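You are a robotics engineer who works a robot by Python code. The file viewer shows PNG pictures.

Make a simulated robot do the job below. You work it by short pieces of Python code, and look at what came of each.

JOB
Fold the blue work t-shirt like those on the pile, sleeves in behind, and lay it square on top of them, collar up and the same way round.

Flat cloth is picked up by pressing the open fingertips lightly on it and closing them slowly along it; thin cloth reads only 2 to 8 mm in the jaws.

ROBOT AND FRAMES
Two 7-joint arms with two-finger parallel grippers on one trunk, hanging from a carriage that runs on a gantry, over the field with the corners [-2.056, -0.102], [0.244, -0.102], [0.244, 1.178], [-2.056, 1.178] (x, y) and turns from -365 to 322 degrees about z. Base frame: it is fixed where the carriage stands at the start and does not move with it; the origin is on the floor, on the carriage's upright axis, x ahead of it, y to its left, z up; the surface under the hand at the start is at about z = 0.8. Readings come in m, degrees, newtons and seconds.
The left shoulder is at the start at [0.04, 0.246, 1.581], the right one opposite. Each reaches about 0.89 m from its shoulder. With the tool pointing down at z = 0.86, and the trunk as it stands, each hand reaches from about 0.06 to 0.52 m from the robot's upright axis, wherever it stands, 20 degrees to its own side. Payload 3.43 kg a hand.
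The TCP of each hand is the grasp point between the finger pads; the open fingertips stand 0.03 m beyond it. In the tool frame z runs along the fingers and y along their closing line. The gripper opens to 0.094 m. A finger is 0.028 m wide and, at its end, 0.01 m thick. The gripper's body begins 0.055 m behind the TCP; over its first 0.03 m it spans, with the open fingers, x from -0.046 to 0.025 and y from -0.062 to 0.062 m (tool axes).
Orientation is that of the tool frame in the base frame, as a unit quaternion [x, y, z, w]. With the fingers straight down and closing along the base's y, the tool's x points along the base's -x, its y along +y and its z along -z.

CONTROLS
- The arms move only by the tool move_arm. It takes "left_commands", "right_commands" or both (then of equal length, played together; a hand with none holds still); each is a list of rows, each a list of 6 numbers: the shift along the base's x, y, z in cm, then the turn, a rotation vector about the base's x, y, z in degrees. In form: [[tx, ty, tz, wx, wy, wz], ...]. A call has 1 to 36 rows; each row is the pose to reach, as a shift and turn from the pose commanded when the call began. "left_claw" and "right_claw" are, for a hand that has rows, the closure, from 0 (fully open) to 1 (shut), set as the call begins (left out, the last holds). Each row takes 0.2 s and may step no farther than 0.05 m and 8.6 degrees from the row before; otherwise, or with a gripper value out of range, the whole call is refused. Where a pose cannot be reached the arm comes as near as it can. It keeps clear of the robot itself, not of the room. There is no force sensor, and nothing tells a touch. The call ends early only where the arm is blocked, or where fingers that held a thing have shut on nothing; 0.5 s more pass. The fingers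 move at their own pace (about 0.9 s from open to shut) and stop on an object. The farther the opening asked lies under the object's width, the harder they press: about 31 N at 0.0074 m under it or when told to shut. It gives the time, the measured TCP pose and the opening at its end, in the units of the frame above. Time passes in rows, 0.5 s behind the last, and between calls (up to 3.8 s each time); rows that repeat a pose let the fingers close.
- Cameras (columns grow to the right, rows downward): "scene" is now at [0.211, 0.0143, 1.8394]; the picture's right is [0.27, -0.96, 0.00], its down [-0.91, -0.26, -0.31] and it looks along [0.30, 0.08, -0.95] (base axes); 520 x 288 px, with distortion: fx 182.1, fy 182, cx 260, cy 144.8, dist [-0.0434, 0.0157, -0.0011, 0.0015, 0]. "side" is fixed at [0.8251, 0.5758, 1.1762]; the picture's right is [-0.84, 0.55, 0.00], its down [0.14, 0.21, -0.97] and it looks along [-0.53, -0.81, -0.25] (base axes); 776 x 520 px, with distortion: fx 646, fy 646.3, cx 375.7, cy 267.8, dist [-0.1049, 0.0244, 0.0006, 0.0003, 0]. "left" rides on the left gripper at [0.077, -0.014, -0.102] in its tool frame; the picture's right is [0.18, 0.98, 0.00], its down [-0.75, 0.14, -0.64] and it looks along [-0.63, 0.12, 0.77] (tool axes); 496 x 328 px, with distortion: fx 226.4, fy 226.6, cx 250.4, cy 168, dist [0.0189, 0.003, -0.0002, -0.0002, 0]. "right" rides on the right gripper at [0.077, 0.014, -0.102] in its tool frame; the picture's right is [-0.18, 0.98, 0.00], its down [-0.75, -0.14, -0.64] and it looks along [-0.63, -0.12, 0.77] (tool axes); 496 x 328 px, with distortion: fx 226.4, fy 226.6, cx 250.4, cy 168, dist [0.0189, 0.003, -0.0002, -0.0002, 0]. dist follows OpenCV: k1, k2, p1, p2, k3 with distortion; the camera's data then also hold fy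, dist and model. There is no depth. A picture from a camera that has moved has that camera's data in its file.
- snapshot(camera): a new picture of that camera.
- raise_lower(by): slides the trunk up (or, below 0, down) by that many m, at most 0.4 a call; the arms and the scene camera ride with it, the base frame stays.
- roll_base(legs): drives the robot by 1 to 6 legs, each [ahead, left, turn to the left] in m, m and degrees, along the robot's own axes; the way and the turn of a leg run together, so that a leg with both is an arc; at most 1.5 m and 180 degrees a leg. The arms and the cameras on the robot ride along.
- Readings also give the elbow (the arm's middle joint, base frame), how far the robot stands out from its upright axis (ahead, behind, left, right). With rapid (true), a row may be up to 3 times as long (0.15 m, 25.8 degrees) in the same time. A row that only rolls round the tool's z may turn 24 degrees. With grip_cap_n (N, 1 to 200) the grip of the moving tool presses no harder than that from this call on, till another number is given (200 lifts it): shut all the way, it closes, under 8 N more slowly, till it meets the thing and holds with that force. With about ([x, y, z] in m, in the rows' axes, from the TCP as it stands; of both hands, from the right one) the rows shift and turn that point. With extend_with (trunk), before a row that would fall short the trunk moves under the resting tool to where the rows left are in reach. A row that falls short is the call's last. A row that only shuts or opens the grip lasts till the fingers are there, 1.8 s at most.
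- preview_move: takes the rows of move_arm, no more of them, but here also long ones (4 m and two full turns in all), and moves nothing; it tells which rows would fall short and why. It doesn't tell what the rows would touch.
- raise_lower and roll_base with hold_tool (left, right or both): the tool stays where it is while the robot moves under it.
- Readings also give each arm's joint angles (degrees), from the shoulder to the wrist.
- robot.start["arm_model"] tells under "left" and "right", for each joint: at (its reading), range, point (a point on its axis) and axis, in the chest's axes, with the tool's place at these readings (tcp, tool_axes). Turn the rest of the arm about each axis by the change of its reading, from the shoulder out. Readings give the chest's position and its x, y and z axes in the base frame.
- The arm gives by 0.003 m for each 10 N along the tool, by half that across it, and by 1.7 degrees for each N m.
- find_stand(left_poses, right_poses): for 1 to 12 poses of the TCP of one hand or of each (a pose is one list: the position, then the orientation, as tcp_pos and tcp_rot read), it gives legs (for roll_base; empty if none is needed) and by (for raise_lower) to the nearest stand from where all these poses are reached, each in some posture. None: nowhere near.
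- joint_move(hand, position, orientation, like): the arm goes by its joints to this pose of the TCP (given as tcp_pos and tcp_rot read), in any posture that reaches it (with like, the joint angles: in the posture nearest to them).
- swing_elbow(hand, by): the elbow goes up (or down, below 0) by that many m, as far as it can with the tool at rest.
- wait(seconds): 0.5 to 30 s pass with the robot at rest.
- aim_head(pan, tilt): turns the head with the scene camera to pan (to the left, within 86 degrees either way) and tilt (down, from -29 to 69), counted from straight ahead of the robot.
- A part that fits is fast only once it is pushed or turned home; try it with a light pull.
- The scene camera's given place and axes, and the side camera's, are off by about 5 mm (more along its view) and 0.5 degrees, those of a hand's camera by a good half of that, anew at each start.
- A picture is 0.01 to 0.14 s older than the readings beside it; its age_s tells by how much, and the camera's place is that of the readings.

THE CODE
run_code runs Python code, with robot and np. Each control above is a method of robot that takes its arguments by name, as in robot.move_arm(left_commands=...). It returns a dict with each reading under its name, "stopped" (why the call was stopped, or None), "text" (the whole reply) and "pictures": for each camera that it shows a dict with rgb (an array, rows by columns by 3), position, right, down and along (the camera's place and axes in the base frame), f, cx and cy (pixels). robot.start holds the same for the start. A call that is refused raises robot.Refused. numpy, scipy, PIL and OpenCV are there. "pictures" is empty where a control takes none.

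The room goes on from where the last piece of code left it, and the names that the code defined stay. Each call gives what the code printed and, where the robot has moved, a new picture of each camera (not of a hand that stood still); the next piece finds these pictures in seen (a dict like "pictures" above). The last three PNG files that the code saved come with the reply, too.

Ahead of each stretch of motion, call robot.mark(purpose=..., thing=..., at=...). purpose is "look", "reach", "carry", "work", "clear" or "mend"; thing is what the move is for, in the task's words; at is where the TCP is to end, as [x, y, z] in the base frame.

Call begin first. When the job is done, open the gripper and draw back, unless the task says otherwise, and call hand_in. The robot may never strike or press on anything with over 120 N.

Request:
begin()

```text
The code runs in /workdir/runs/start0.
t: 0.0
left_tcp_pos: [0.5379, 0.2287, 1.1108]
left_tcp_rot: [0.0, 1.0, 0.0, 0.0]
left_grip_width: 0.094
left_joint angles: [18.5, -0.4, -2.8, 81.5, 3.2, -100.0, -0.4]
left_elbow: [0.177, 0.242, 1.269]
right_tcp_pos: [0.5398, -0.2896, 1.0481]
right_tcp_rot: [0.0, 1.0, 0.001, -0.001]
right_grip_width: 0.094
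right_joint angles: [19.2, 1.4, 4.2, 70.5, 4.2, -89.9, -8.7]
right_elbow: [0.181, -0.257, 1.271]
trunk travel left (down, up): [-0.734, 0.047]
robot x, y, heading: [-0.0045, -0.0001, 0.1]
stands out: [0.59, 0.09, 0.3, 0.35]
chest position: [0.0, 0.0, 1.5805]
chest axes: [[1.0, 0.0, 0.0], [0.0, 1.0, 0.0], [0.0, 0.0, 1.0]]
head pan, tilt: [15.7, 71.9]
at 0 s; pictures: scene, right, left, side
```

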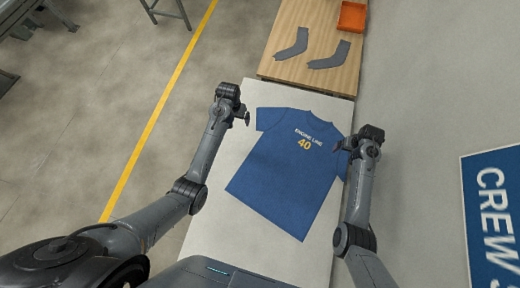

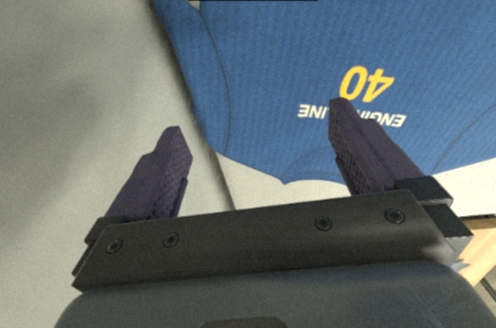

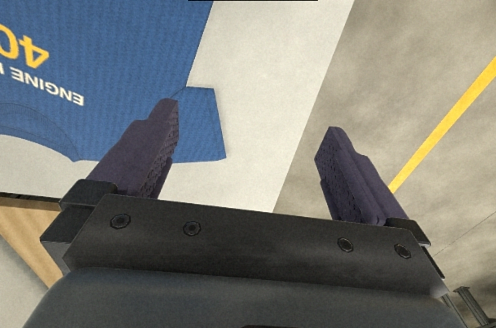

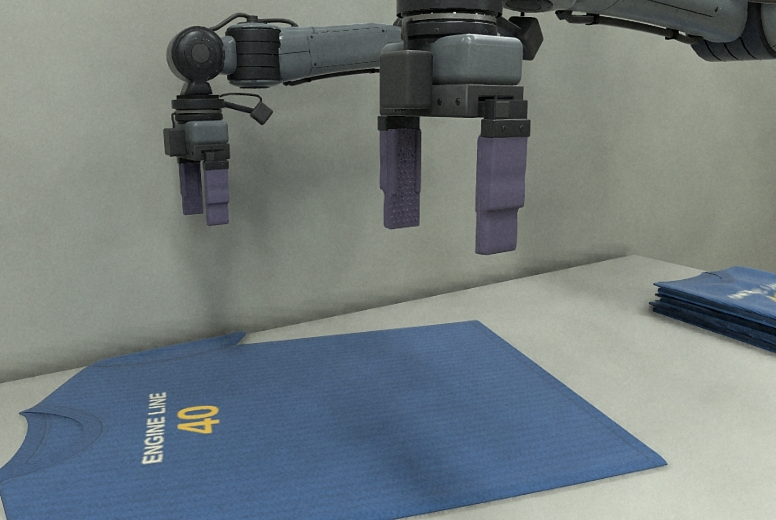

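```python
import cv2, json
from PIL import Image
s=robot.start
print(s.keys())
print(s['text'] if 'text' in s else '')
print(json.dumps(s['arm_model'],indent=0,default=str)[:3500])
for k,p in s['pictures'].items():
    print(k,{a:(b if a!='rgb' else b.shape) for a,b in p.items()})
def save(p,name,sc=2,crop=None):
    im=p['rgb'] if isinstance(p,dict) else p
    if crop: im=im[crop[1]:crop[3],crop[0]:crop[2]]
    im=cv2.resize(np.ascontiguousarray(im),None,fx=sc,fy=sc,interpolation=cv2.INTER_CUBIC)
    Image.fromarray(im).save(name)
save(s['pictures']['scene'],'a.png',3)
save(s['pictures']['side'],'b.png',2)
save(s['pictures']['side'],'c.png',6,(600,230,776,380))
```

```text
dict_keys(['stopped', 'text', 't', 'left_tcp_pos', 'left_tcp_rot', 'left_grip_width', 'left_joint angles', 'left_elbow', 'right_tcp_pos', 'right_tcp_rot', 'right_grip_width', 'right_joint angles', 'right_elbow', 'trunk travel left (down, up)', 'robot x, y, heading', 'stands out', 'chest position', 'chest axes', 'head pan, tilt', 'pictures', 'arm_model'])
t: 0.0
left_tcp_pos: [0.5379, 0.2287, 1.1108]
left_tcp_rot: [0.0, 1.0, 0.0, 0.0]
left_grip_width: 0.094
left_joint angles: [18.5, -0.4, -2.8, 81.5, 3.2, -100.0, -0.4]
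left_elbow: [0.177, 0.242, 1.269]
right_tcp_pos: [0.5398, -0.2896, 1.0481]
right_tcp_rot: [0.0, 1.0, 0.001, -0.001]
right_grip_width: 0.094
right_joint angles: [19.2, 1.4, 4.2, 70.5, 4.2, -89.9, -8.7]
right_elbow: [0.181, -0.257, 1.271]
trunk travel left (down, up): [-0.734, 0.047]
robot x, y, heading: [-0.0045, -0.0001, 0.1]
stands out: [0.59, 0.09, 0.3, 0.35]
chest position: [0.0, 0.0, 1.5805]
chest axes: [[1.0, 0.0, 0.0], [0.0, 1.0, 0.0], [0.0, 0.0, 1.0]]
head pan, tilt: [15.7, 71.9]
{
"left": {
"at": [
18.49,
-0.37,
-2.85,
81.47,
3.22,
-99.96,
-0.36
],
"range": [
[
-66.0,
170.0
],
[
-23.0,
147.0
],
[
-147.0,
147.0
],
[
2.0,
144.0
],
[
-84.0,
84.0
],
[
-115.0,
115.0
],
[
-172.0,
172.0
]
],
"point": [
[
0.04,
0.1732,
0.0
],
[
0.04,
0.2462,
0.0
],
[
0.0722,
0.2455,
-0.0964
],
[
0.177,
0.2424,
-0.3114
],
[
0.4609,
0.2283,
-0.2933
],
[
0.5378,
0.2287,
-0.2797
],
[
0.5379,
0.2287,
-0.3347
]
],
"axis": [
[
0.0,
-1.0,
0.0
],
[
0.9484,
0.0,
0.3171
],
[
-0.3171,
0.0065,
0.9484
],
[
-0.0492,
-0.9987,
-0.0096
],
[
-0.1731,
-0.0009,
0.9849
],
[
0.0061,
-1.0,
0.0001
],
[
-0.0001,
0.0001,
1.0
]
],
"slides": [
false,
false,
false,
false,
false,
false,
false
],
"tcp": [
0.5379,
0.2287,
-0.4697
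],
"tool_axes": [
[
-1.0,
0.0002,
-0.0001
],
[
0.0002,
1.0,
-0.0001
],
[
0.0001,
-0.0001,
-1.0
]
]
},
"right": {
"at": [
19.21,
1.36,
4.19,
70.49,
4.25,
-89.86,
-8.69
],
"range": [
[
-66.0,
170.0
],
[
-23.0,
147.0
],
[
-147.0,
147.0
],
[
2.0,
144.0
],
[
-84.0,
84.0
],
[
-115.0,
115.0
],
[
-172.0,
172.0
]
],
"point": [
[
0.04,
-0.1732,
0.0
],
[
0.04,
-0.2462,
0.0
],
[
0.0734,
-0.2486,
-0.0959
],
[
0.1809,
-0.2565,
-0.3095
],
[
0.4629,
-0.2782,
-0.3421
],
[
0.5402,
-0.29,
-0.3424
],
[
0.5401,
-0.2899,
-0.3974
]
],
"axis": [
[
0.0,
-1.0,
0.0
],
[
-0.9443,
0.0,
-0.329
],
[
0.3289,
-0.0237,
-0.9441
],
[
-0.0769,
-0.997,
-0.0017
],
[
-0.0044,
0.002,
-1.0
],
[
-0.1505,
-0.9886,
-0.0014
],
[
-0.0019,
0.0017,
-1.0
]
],
"slides": [
false,
false,
false,
false,
false,
false,
false
],
"tcp": [
0.5398,
-0.2896,
-0.5324
],
"tool_axes": [
[
-1.0,
-0.0005,
0.0019
],
[
-0.0005,
1.0,
0.0017
],
[
-0.0019,
0.0017,
-1.0
]
]
}
}
scene {'position': array([0.211 , 0.0143, 1.8394]), 'right': array([ 0.2703, -0.9628,  0.    ]), 'down': array([-0.9149, -0.2568, -0.3113]), 'along': array([ 0.2998,  0.0841, -0.9503]), 'f': 182.1, 'cx': 260.0, 'cy': 144.8, 'fy': 182.0, 'dist': array([-0.0434,  0.0157, -0.0011,  0.0015,  0.    ]), 'model': 'radial', 'age_s': 0.034, 'rgb': (288, 520, 3)}
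right {'position': array([ 0.4632, -0.2753,  1.1503]), 'right': array([0.1846, 0.9828, 0.0023]), 'down': array([ 0.7541, -0.1431,  0.641 ]), 'along': array([ 0.6303, -0.1166, -0.7675]), 'f': 226.4, 'cx': 250.4, 'cy': 168.0, 'fy': 226.6, 'dist': array([ 0.0189,  0.003 , -0.0002, -0.0002,  0.    ]), 'model': 'radial', 'age_s': 0.038, 'rgb': (328, 496, 3)}
left {'position': array([0.4597, 0.2142, 1.2122]), 'right': array([-1.827e-01,  9.831e-01,  5.000e-04]), 'down': array([0.7531, 0.1396, 0.643 ]), 'along': array([ 0.632 ,  0.118 , -0.7659]), 'f': 226.4, 'cx': 250.4, 'cy': 168.0, 'fy': 226.6, 'dist': array([ 0.0189,  0.003 , -0.0002, -0.0002,  0.    ]), 'model': 'radial', 'age_s': 0.051, 'rgb': (328, 496, 3)}
side {'position': array([0.8251, 0.5758, 1.1762]), 'right': array([-0.8375,  0.5465,  0.    ]), 'down': array([ 0.1365,  0.2092, -0.9683]), 'along': array([-0.5291, -0.8109, -0.2498]), 'f': 646.0, 'cx': 375.7, 'cy': 267.8, 'fy': 646.3, 'dist': array([-0.1049,  0.0244,  0.0006,  0.0003,  0.    ]), 'model': 'radial', 'age_s': 0.097, 'rgb': (520, 776, 3)}
at 0 s; pictures: a.png, b.png, c.png
```

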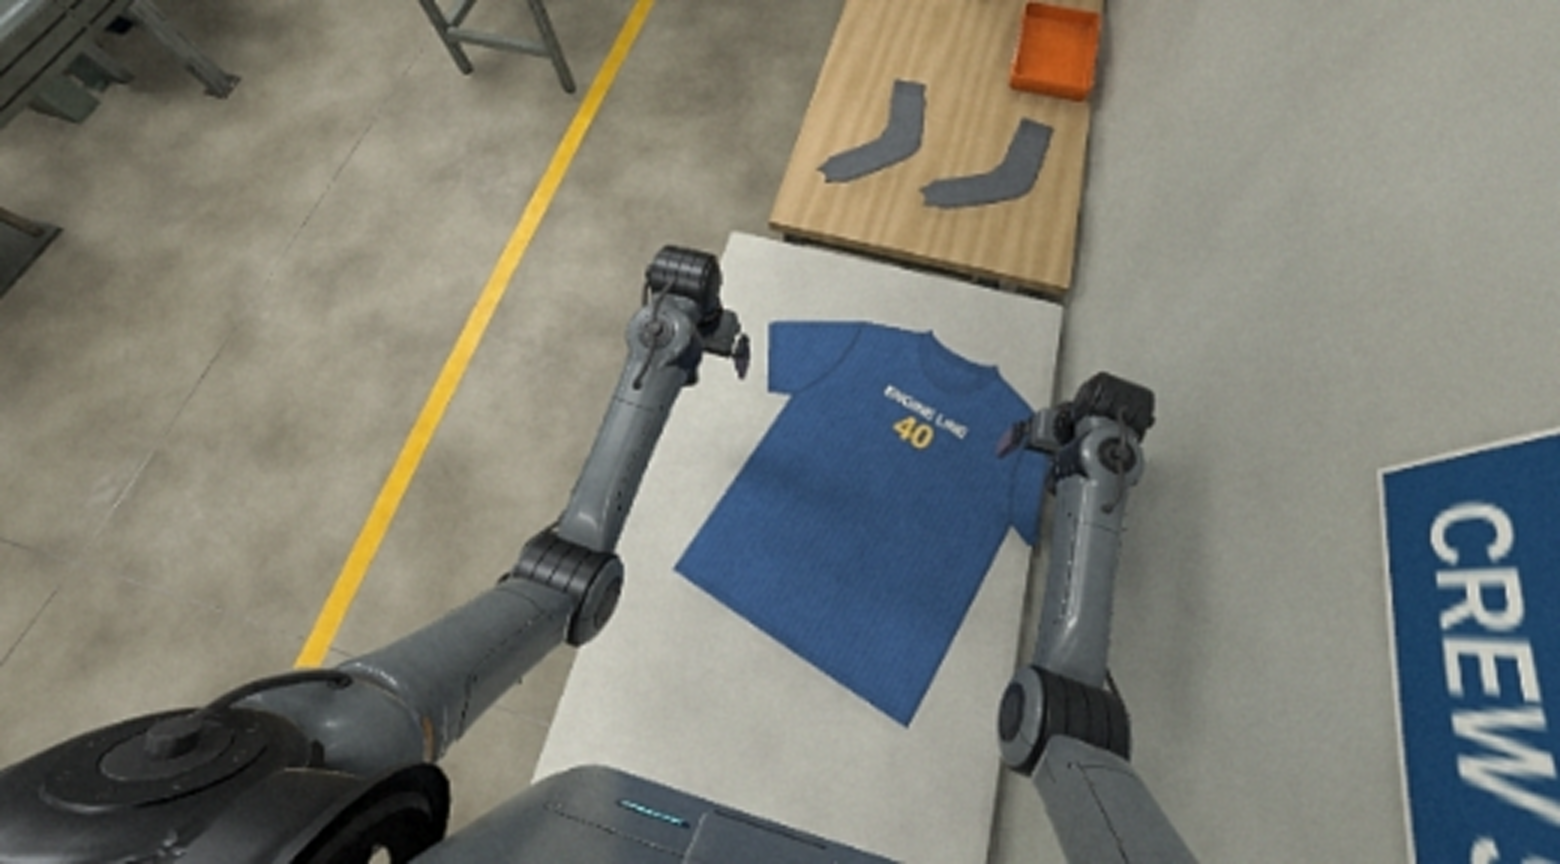

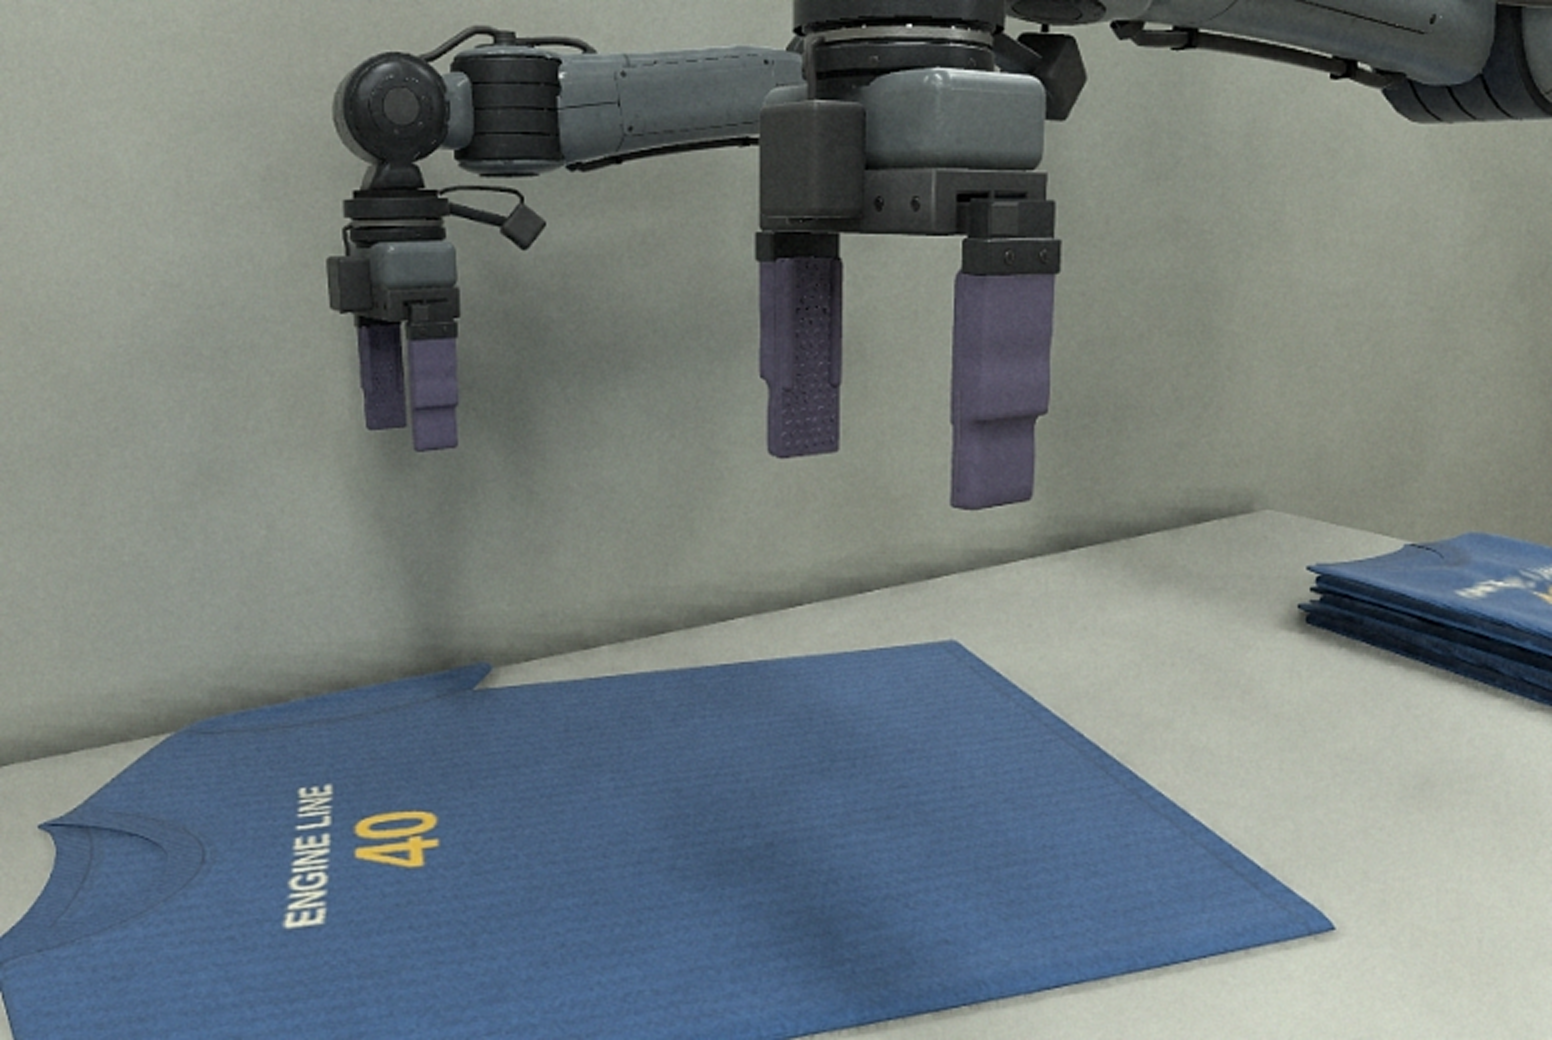

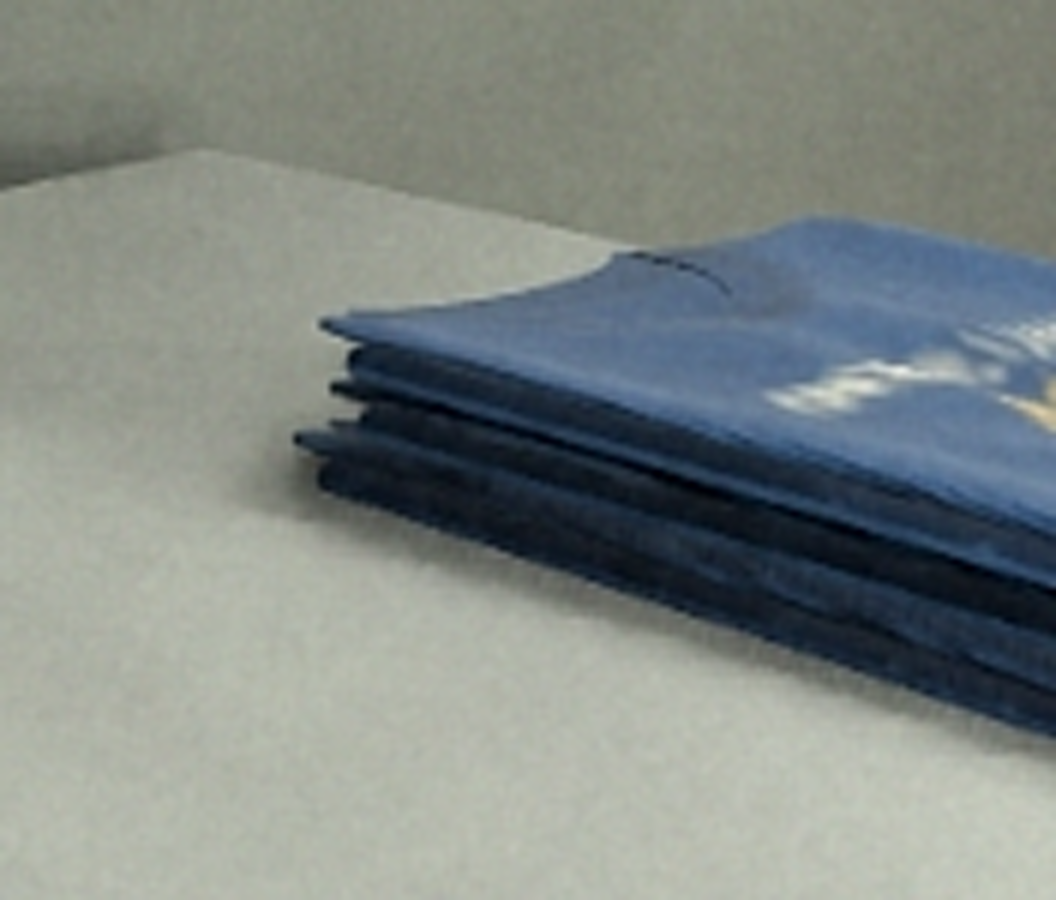

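```python
def K(p): return np.array([[p['f'],0,p['cx']],[0,p.get('fy',p['f']),p['cy']],[0,0,1.]])
def Rm(p): return np.array([p['right'],p['down'],p['along']])
def ray(p,uv):
    n=cv2.undistortPoints(np.array([[uv]],float),K(p),np.array(p['dist'],float))[0,0]
    d=Rm(p).T@np.array([n[0],n[1],1.]); return d/np.linalg.norm(d)
def onz(p,uv,z=0.8):
    d=ray(p,uv); o=np.array(p['position']); return o+d*(z-o[2])/d[2]
def proj(p,X):
    X=np.atleast_2d(np.array(X,float)); Xc=(X-np.array(p['position']))@Rm(p).T
    uv,_=cv2.projectPoints(Xc,np.zeros(3),np.zeros(3),K(p),np.array(p['dist'],float))
    uv=uv[:,0]; uv[Xc[:,2]<0.02]=-1e4
    r=np.hypot(Xc[:,0],Xc[:,1])/np.maximum(Xc[:,2],1e-6); uv[r>2.2]=-1e4
    return uv
def tri(*obs):
    A=np.zeros((3,3));b=np.zeros(3)
    for p,uv in obs:
        d=ray(p,uv);M=np.eye(3)-np.outer(d,d);A+=M;b+=M@np.array(p['position'])
    X=np.linalg.solve(A,b)
    return X,[round(float(np.linalg.norm(np.cross(X-p['position'],ray(p,uv)))),4) for p,uv in obs]
def top(p,name=None,z=0.8,xr=(-0.8,0.9),yr=(-0.6,0.4),res=0.0015,grid=0.1,pts=None):
    # x to the right, y up
    xs=np.arange(xr[0],xr[1],res); ys=np.arange(yr[1],yr[0],-res)
    X,Y=np.meshgrid(xs,ys); P=np.stack([X.ravel(),Y.ravel(),np.full(X.size,z)],1)
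    Xc=(P-np.array(p['position']))@Rm(p).T
    zc=np.maximum(Xc[:,2],1e-6); a=Xc[:,0]/zc;b=Xc[:,1]/zc;r2=a*a+b*b
    k1,k2,p1,p2,k3=p['dist']; rad=1+k1*r2+k2*r2*r2+k3*r2**3
    u=p['f']*(a*rad+2*p1*a*b+p2*(r2+2*a*a))+p['cx']; v=p.get('fy',p['f'])*(b*rad+p1*(r2+2*b*b)+2*p2*a*b)+p['cy']
    bad=(Xc[:,2]<0.02)|(r2>4.5); u[bad]=-100;v[bad]=-100
    im=cv2.remap(np.ascontiguousarray(p['rgb']),u.reshape(X.shape).astype('f4'),v.reshape(X.shape).astype('f4'),cv2.INTER_CUBIC)
    if grid:
        ov=im.copy()
        for g in np.arange(np.ceil(xr[0]/grid)*grid,xr[1],grid):
            c=int(round((g-xr[0])/res)); cv2.line(ov,(c,0),(c,im.shape[0]),(255,255,0),1); cv2.putText(im,'%.2f'%g,(c+2,12),0,0.4,(255,0,0),1);cv2.putText(ov,'%.2f'%g,(c+2,12),0,0.4,(255,0,0),1)
        for g in np.arange(np.ceil(yr[0]/grid)*grid,yr[1],grid):
            c=int(round((yr[1]-g)/res)); cv2.line(ov,(0,c),(im.shape[1],c),(255,255,0),1); cv2.putText(im,'%.2f'%g,(2,c-2),0,0.4,(255,0,0),1);cv2.putText(ov,'%.2f'%g,(2,c-2),0,0.4,(255,0,0),1)
        im=cv2.addWeighted(im,0.75,ov,0.25,0)
    if pts is not None:
        for q in pts: cv2.circle(im,(int(round((q[0]-xr[0])/res)),int(round((yr[1]-q[1])/res))),3,(255,0,0),-1)
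    if name: Image.fromarray(im).save(name)
    return im
P0=s['pictures']
sc,sd=P0['scene'],P0['side']
f3=lambda u,v:((u+.5)/3-.5,(v+.5)/3-.5); f2=lambda u,v:((u+.5)/2-.5,(v+.5)/2-.5)
np.set_printoptions(precision=4,suppress=True)
print('hemL',tri((sc,f3(674,569)),(sd,f2(1335,929))))
print('hemR',tri((sc,f3(908,727)),(sd,f2(953,640))))
print('neckR',tri((sc,f3(997,366)),(sd,f2(38,825)),(P0['right'],(284,184))))
print('pitR',tri((sc,f3(1011,526)),(sd,f2(474,689))))
print('neckL',tri((sc,f3(932,330)),(P0['left'],(74,162))))
print('slL',tri((sc,f3(769,323)),(P0['left'],(226,158))))
print('slL2',tri((sc,f3(769,392)),(P0['left'],(213,87))))
print('tablecorner',onz(sd,f2(1268,509)), onz(sc,f3(732,232)),onz(sc,f3(1063,305)),onz(sc,f3(531,780)))
top(sc,'a.png');top(sd,'b.png')
```

```text
hemL (array([0.229 , 0.2339, 0.7964]), [0.0067, 0.0067])
hemR (array([ 0.0838, -0.2428,  0.8   ]), [0.006, 0.006])
neckR (array([ 0.8086, -0.2767,  0.8019]), [0.0115, 0.0034, 0.0107])
pitR (array([ 0.4812, -0.3665,  0.7968]), [0.0016, 0.0016])
neckL (array([ 0.8742, -0.1433,  0.7763]), [0.0038, 0.0038])
slL (array([0.8015, 0.2121, 0.7651]), [0.0074, 0.0074])
slL2 (array([0.6572, 0.1672, 0.713 ]), [0.0, 0.0])
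tablecorner [-0.6072 -0.3989  0.8   ] [0.9814 0.3475 0.8   ] [ 0.9961 -0.4082  0.8   ] [-0.1677  0.3484  0.8   ]
at 0 s; pictures: a.png, b.png
```

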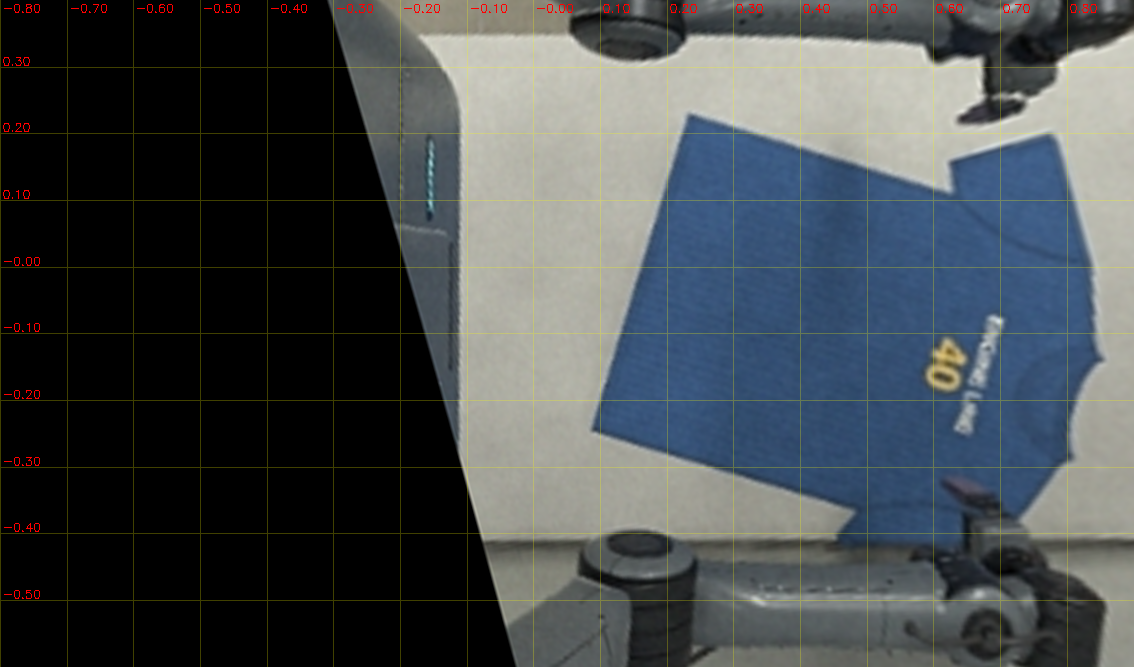

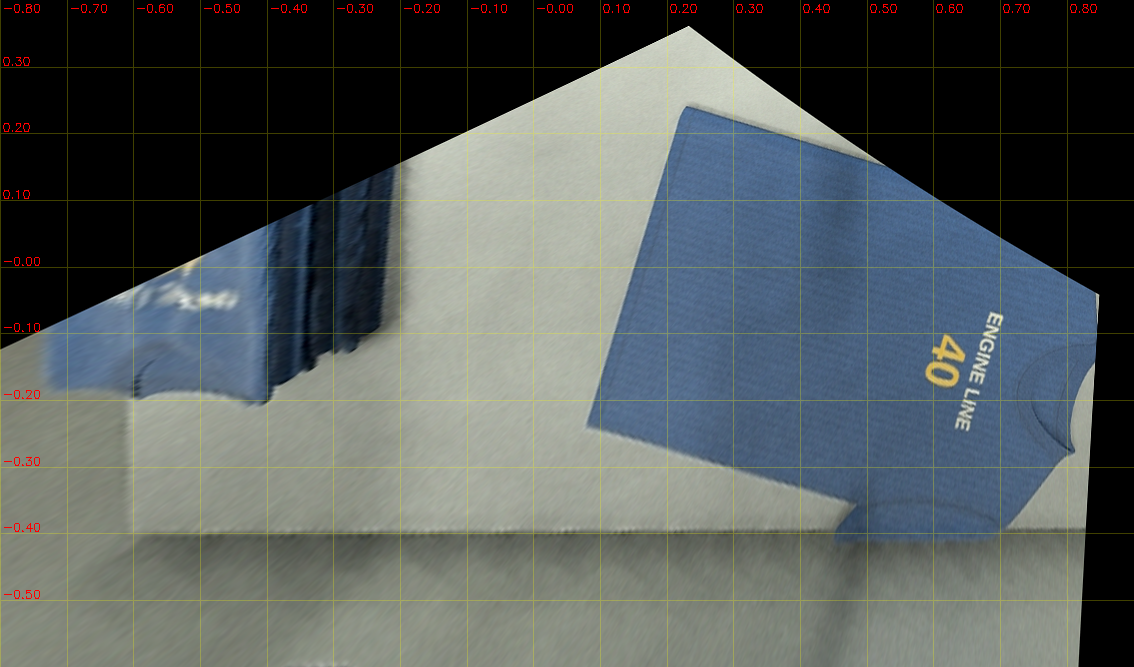

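```python
def snap(cam,n=1):
    ps=[]
    for i in range(n):
        r=robot.snapshot(camera=cam); ps.append(r['pictures'][cam])
    p=dict(ps[-1]); p['rgb']=np.mean([q['rgb'].astype(float) for q in ps],0).round().astype('uint8'); p['t']=r.get('t')
    return p
sd=snap('side',6); rr=snap('right',6); sc=snap('scene',6); ll=snap('left',6)
print(sd['t'],ll['t'])
def gam(im,g=0.7): return (255*(im/255.)**g).astype('uint8')
save(gam(sd['rgb']),'a.png',5,(0,310,280,520))
save(gam(rr['rgb']),'b.png',3)
save(gam(ll['rgb']),'c.png',3)
```

```text
None None
at 0 s; pictures: a.png, b.png, c.png
```

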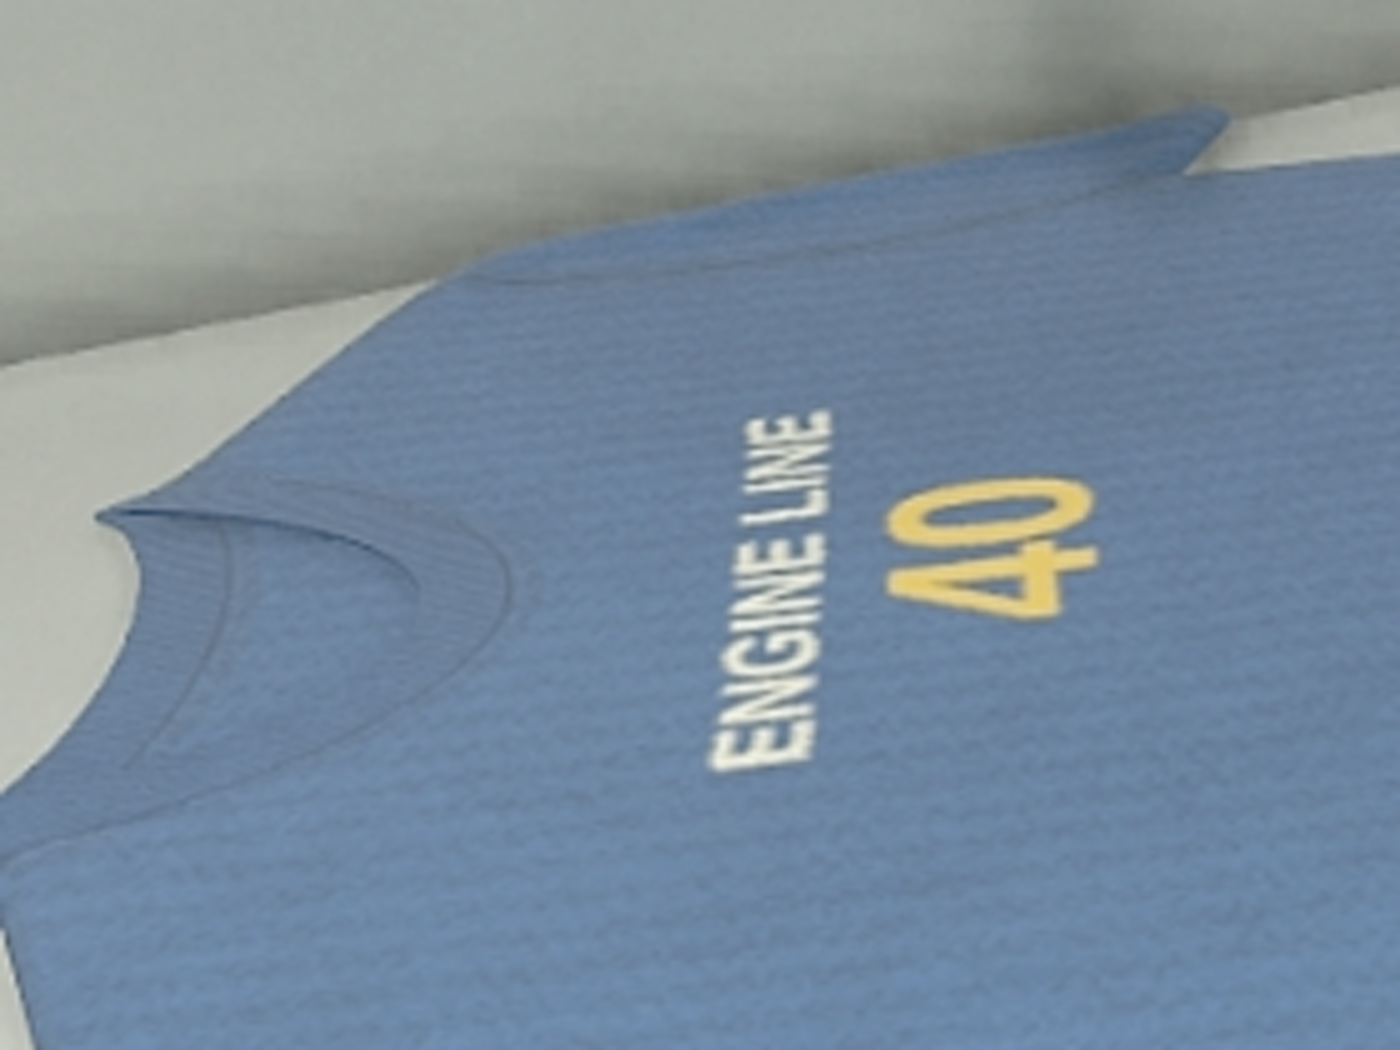

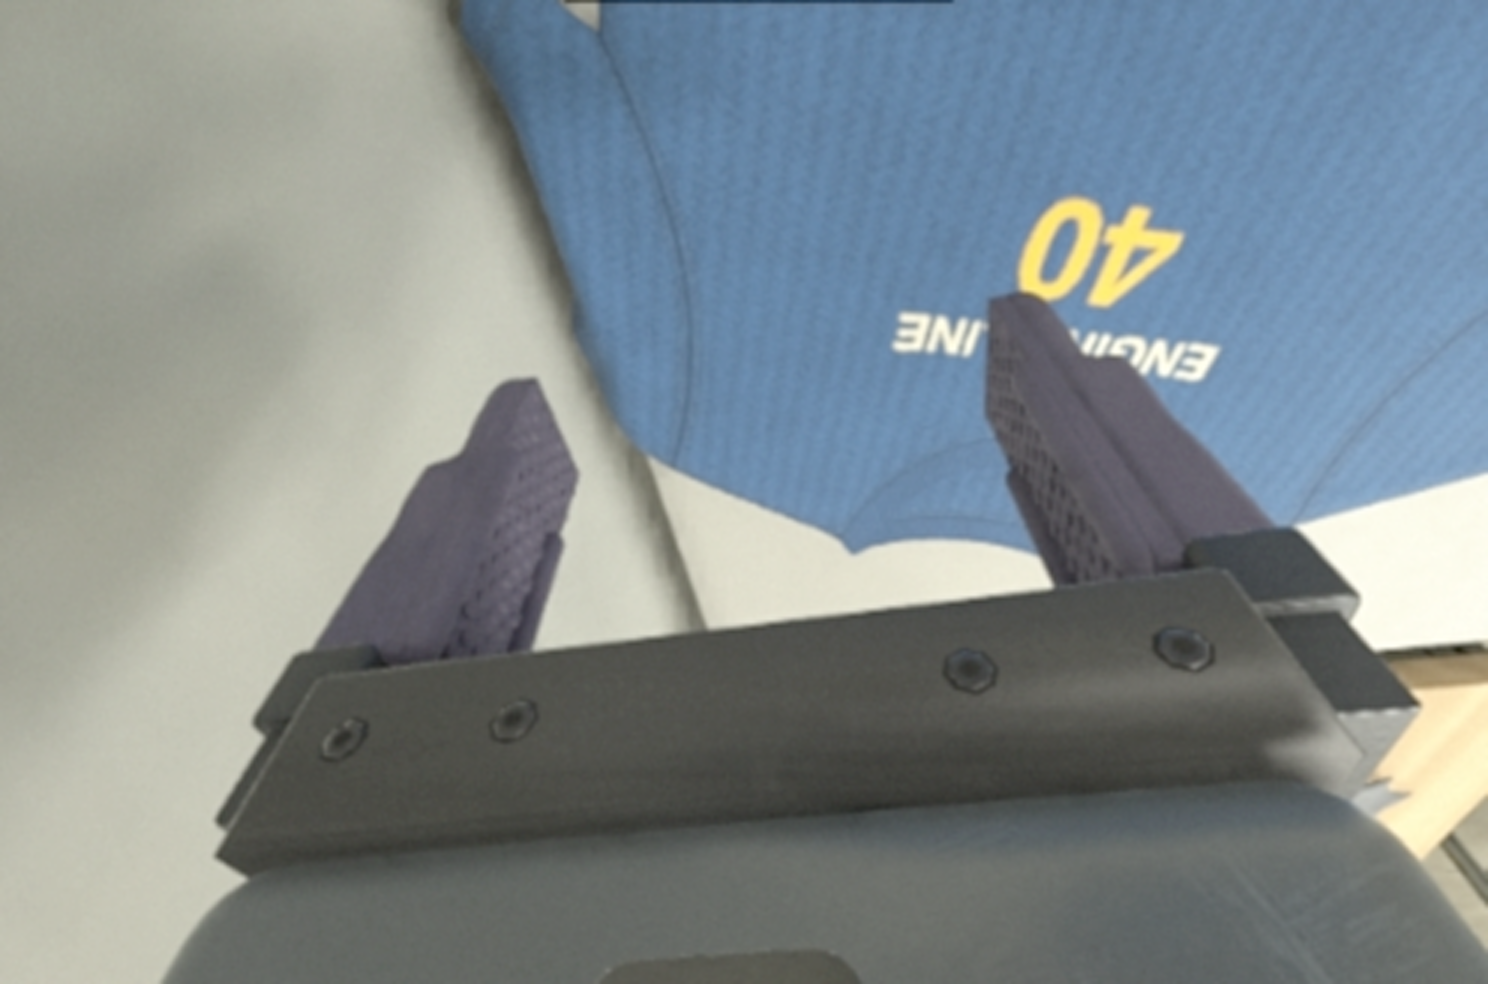

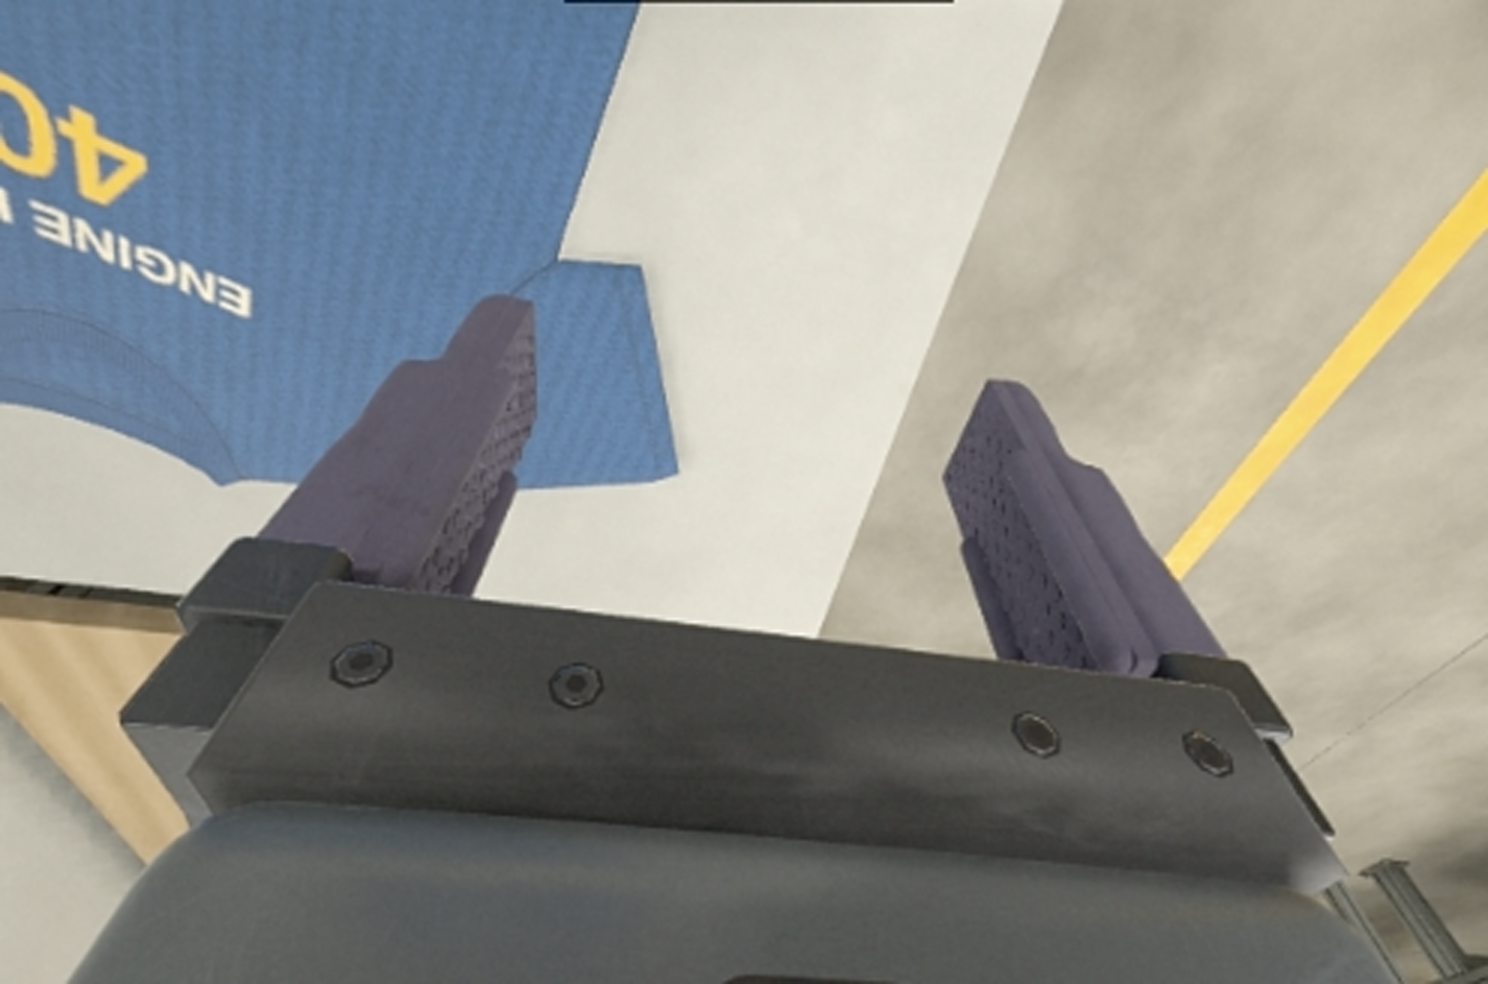

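```python
from scipy.spatial.transform import Rotation as Ro, Slerp
def arcleg(p0,p1):
    dh=np.radians(p1[2]-p0[2]); d=np.array(p1[:2])-np.array(p0[:2])
    a=-np.radians(p0[2])-dh/2; c,s_=np.cos(a),np.sin(a)
    k=1 if abs(dh)<1e-6 else (dh/2)/np.sin(dh/2)
    return [float(k*(c*d[0]-s_*d[1])),float(k*(s_*d[0]+c*d[1])),float(p1[2]-p0[2])]
def show(r):
    for k in ['stopped','t','left_tcp_pos','left_tcp_rot','left_grip_width','left_joint angles','left_elbow','right_tcp_pos','right_tcp_rot','right_grip_width','right_joint angles','right_elbow','robot x, y, heading','chest position','stands out']:
        if k in r: print(k,r[k])
legs=[[0,0.18,0],arcleg((-0.0045,0.18,0.1),(0.235,0.34,-90))]
print(legs)
robot.mark(purpose="reach",thing="blue work t-shirt",at=[0.465,-0.2,1.11])
r=robot.roll_base(legs=legs); print(r['text'])
```

```text
[[0, 0.18, 0], [0.06272790767731823, 0.3137868160738395, -90.1]]
t: 5.4
left_tcp_pos: [0.4755, -0.1957, 1.1107]
left_tcp_rot: [0.698, 0.716, 0.0, 0.0]
left_grip_width: 0.094
left_joint angles: [18.5, -0.4, -2.9, 81.5, 3.2, -100.0, -0.4]
left_elbow: [0.479, 0.165, 1.269]
right_tcp_pos: [-0.0426, -0.2116, 1.048]
right_tcp_rot: [0.697, 0.717, 0.001, 0.0]
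right_grip_width: 0.094
right_joint angles: [19.2, 1.4, 4.2, 70.5, 4.3, -89.9, -8.7]
right_elbow: [-0.019, 0.148, 1.271]
trunk travel left (down, up): [-0.734, 0.047]
robot x, y, heading: [0.2345, 0.3364, -88.5]
stands out: [0.59, 0.09, 0.3, 0.35]
chest position: [0.2323, 0.3358, 1.5805]
chest axes: [[0.0269, -0.9996, -0.0001], [0.9996, 0.0269, 0.0], [0.0, -0.0001, 1.0]]
head pan, tilt: [15.7, 71.9]
cut short: leg 2
at 5 s; pictures: scene, right, left, side
```

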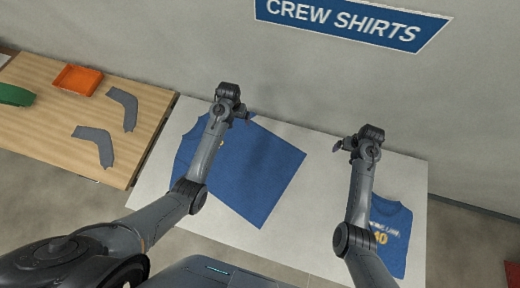

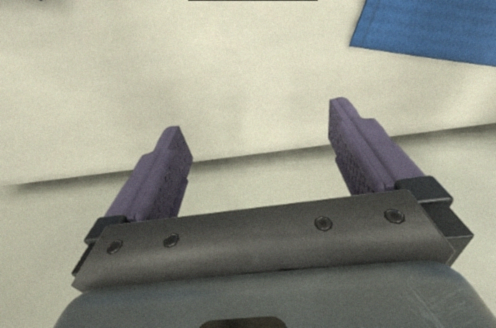

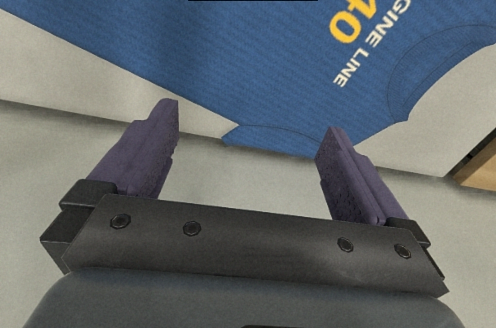

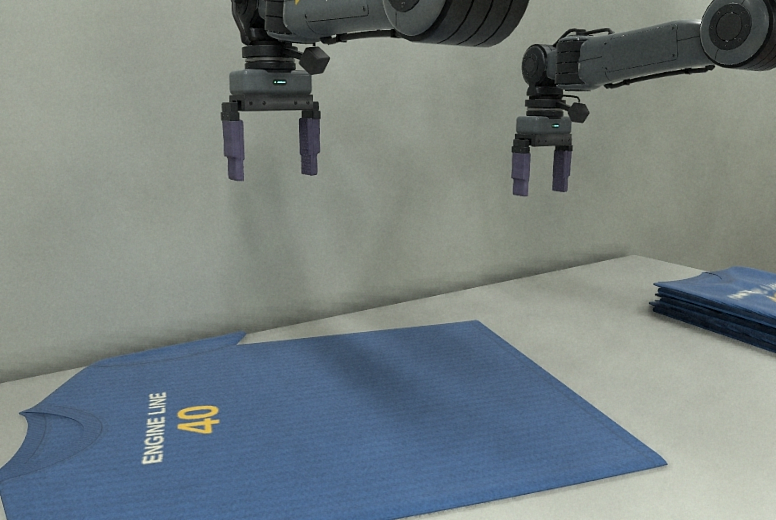

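```python
sc0,ll0,rr0=sc,ll,rr
sc1=snap('scene',6); ll1=snap('left',4); rr1=snap('right',4)
save(gam(sc1['rgb']),'a.png',8,(330,150,450,288))
top(sc1,'b.png',xr=(-0.7,1.05),yr=(-0.5,0.45))
save(gam(ll1['rgb']),'c.png',3)
print(sc1['position'],sc1['along'])
```

```text
[0.2523 0.1253 1.8394] [ 0.0922 -0.2973 -0.9503]
at 5 s; pictures: a.png, b.png, c.png
```

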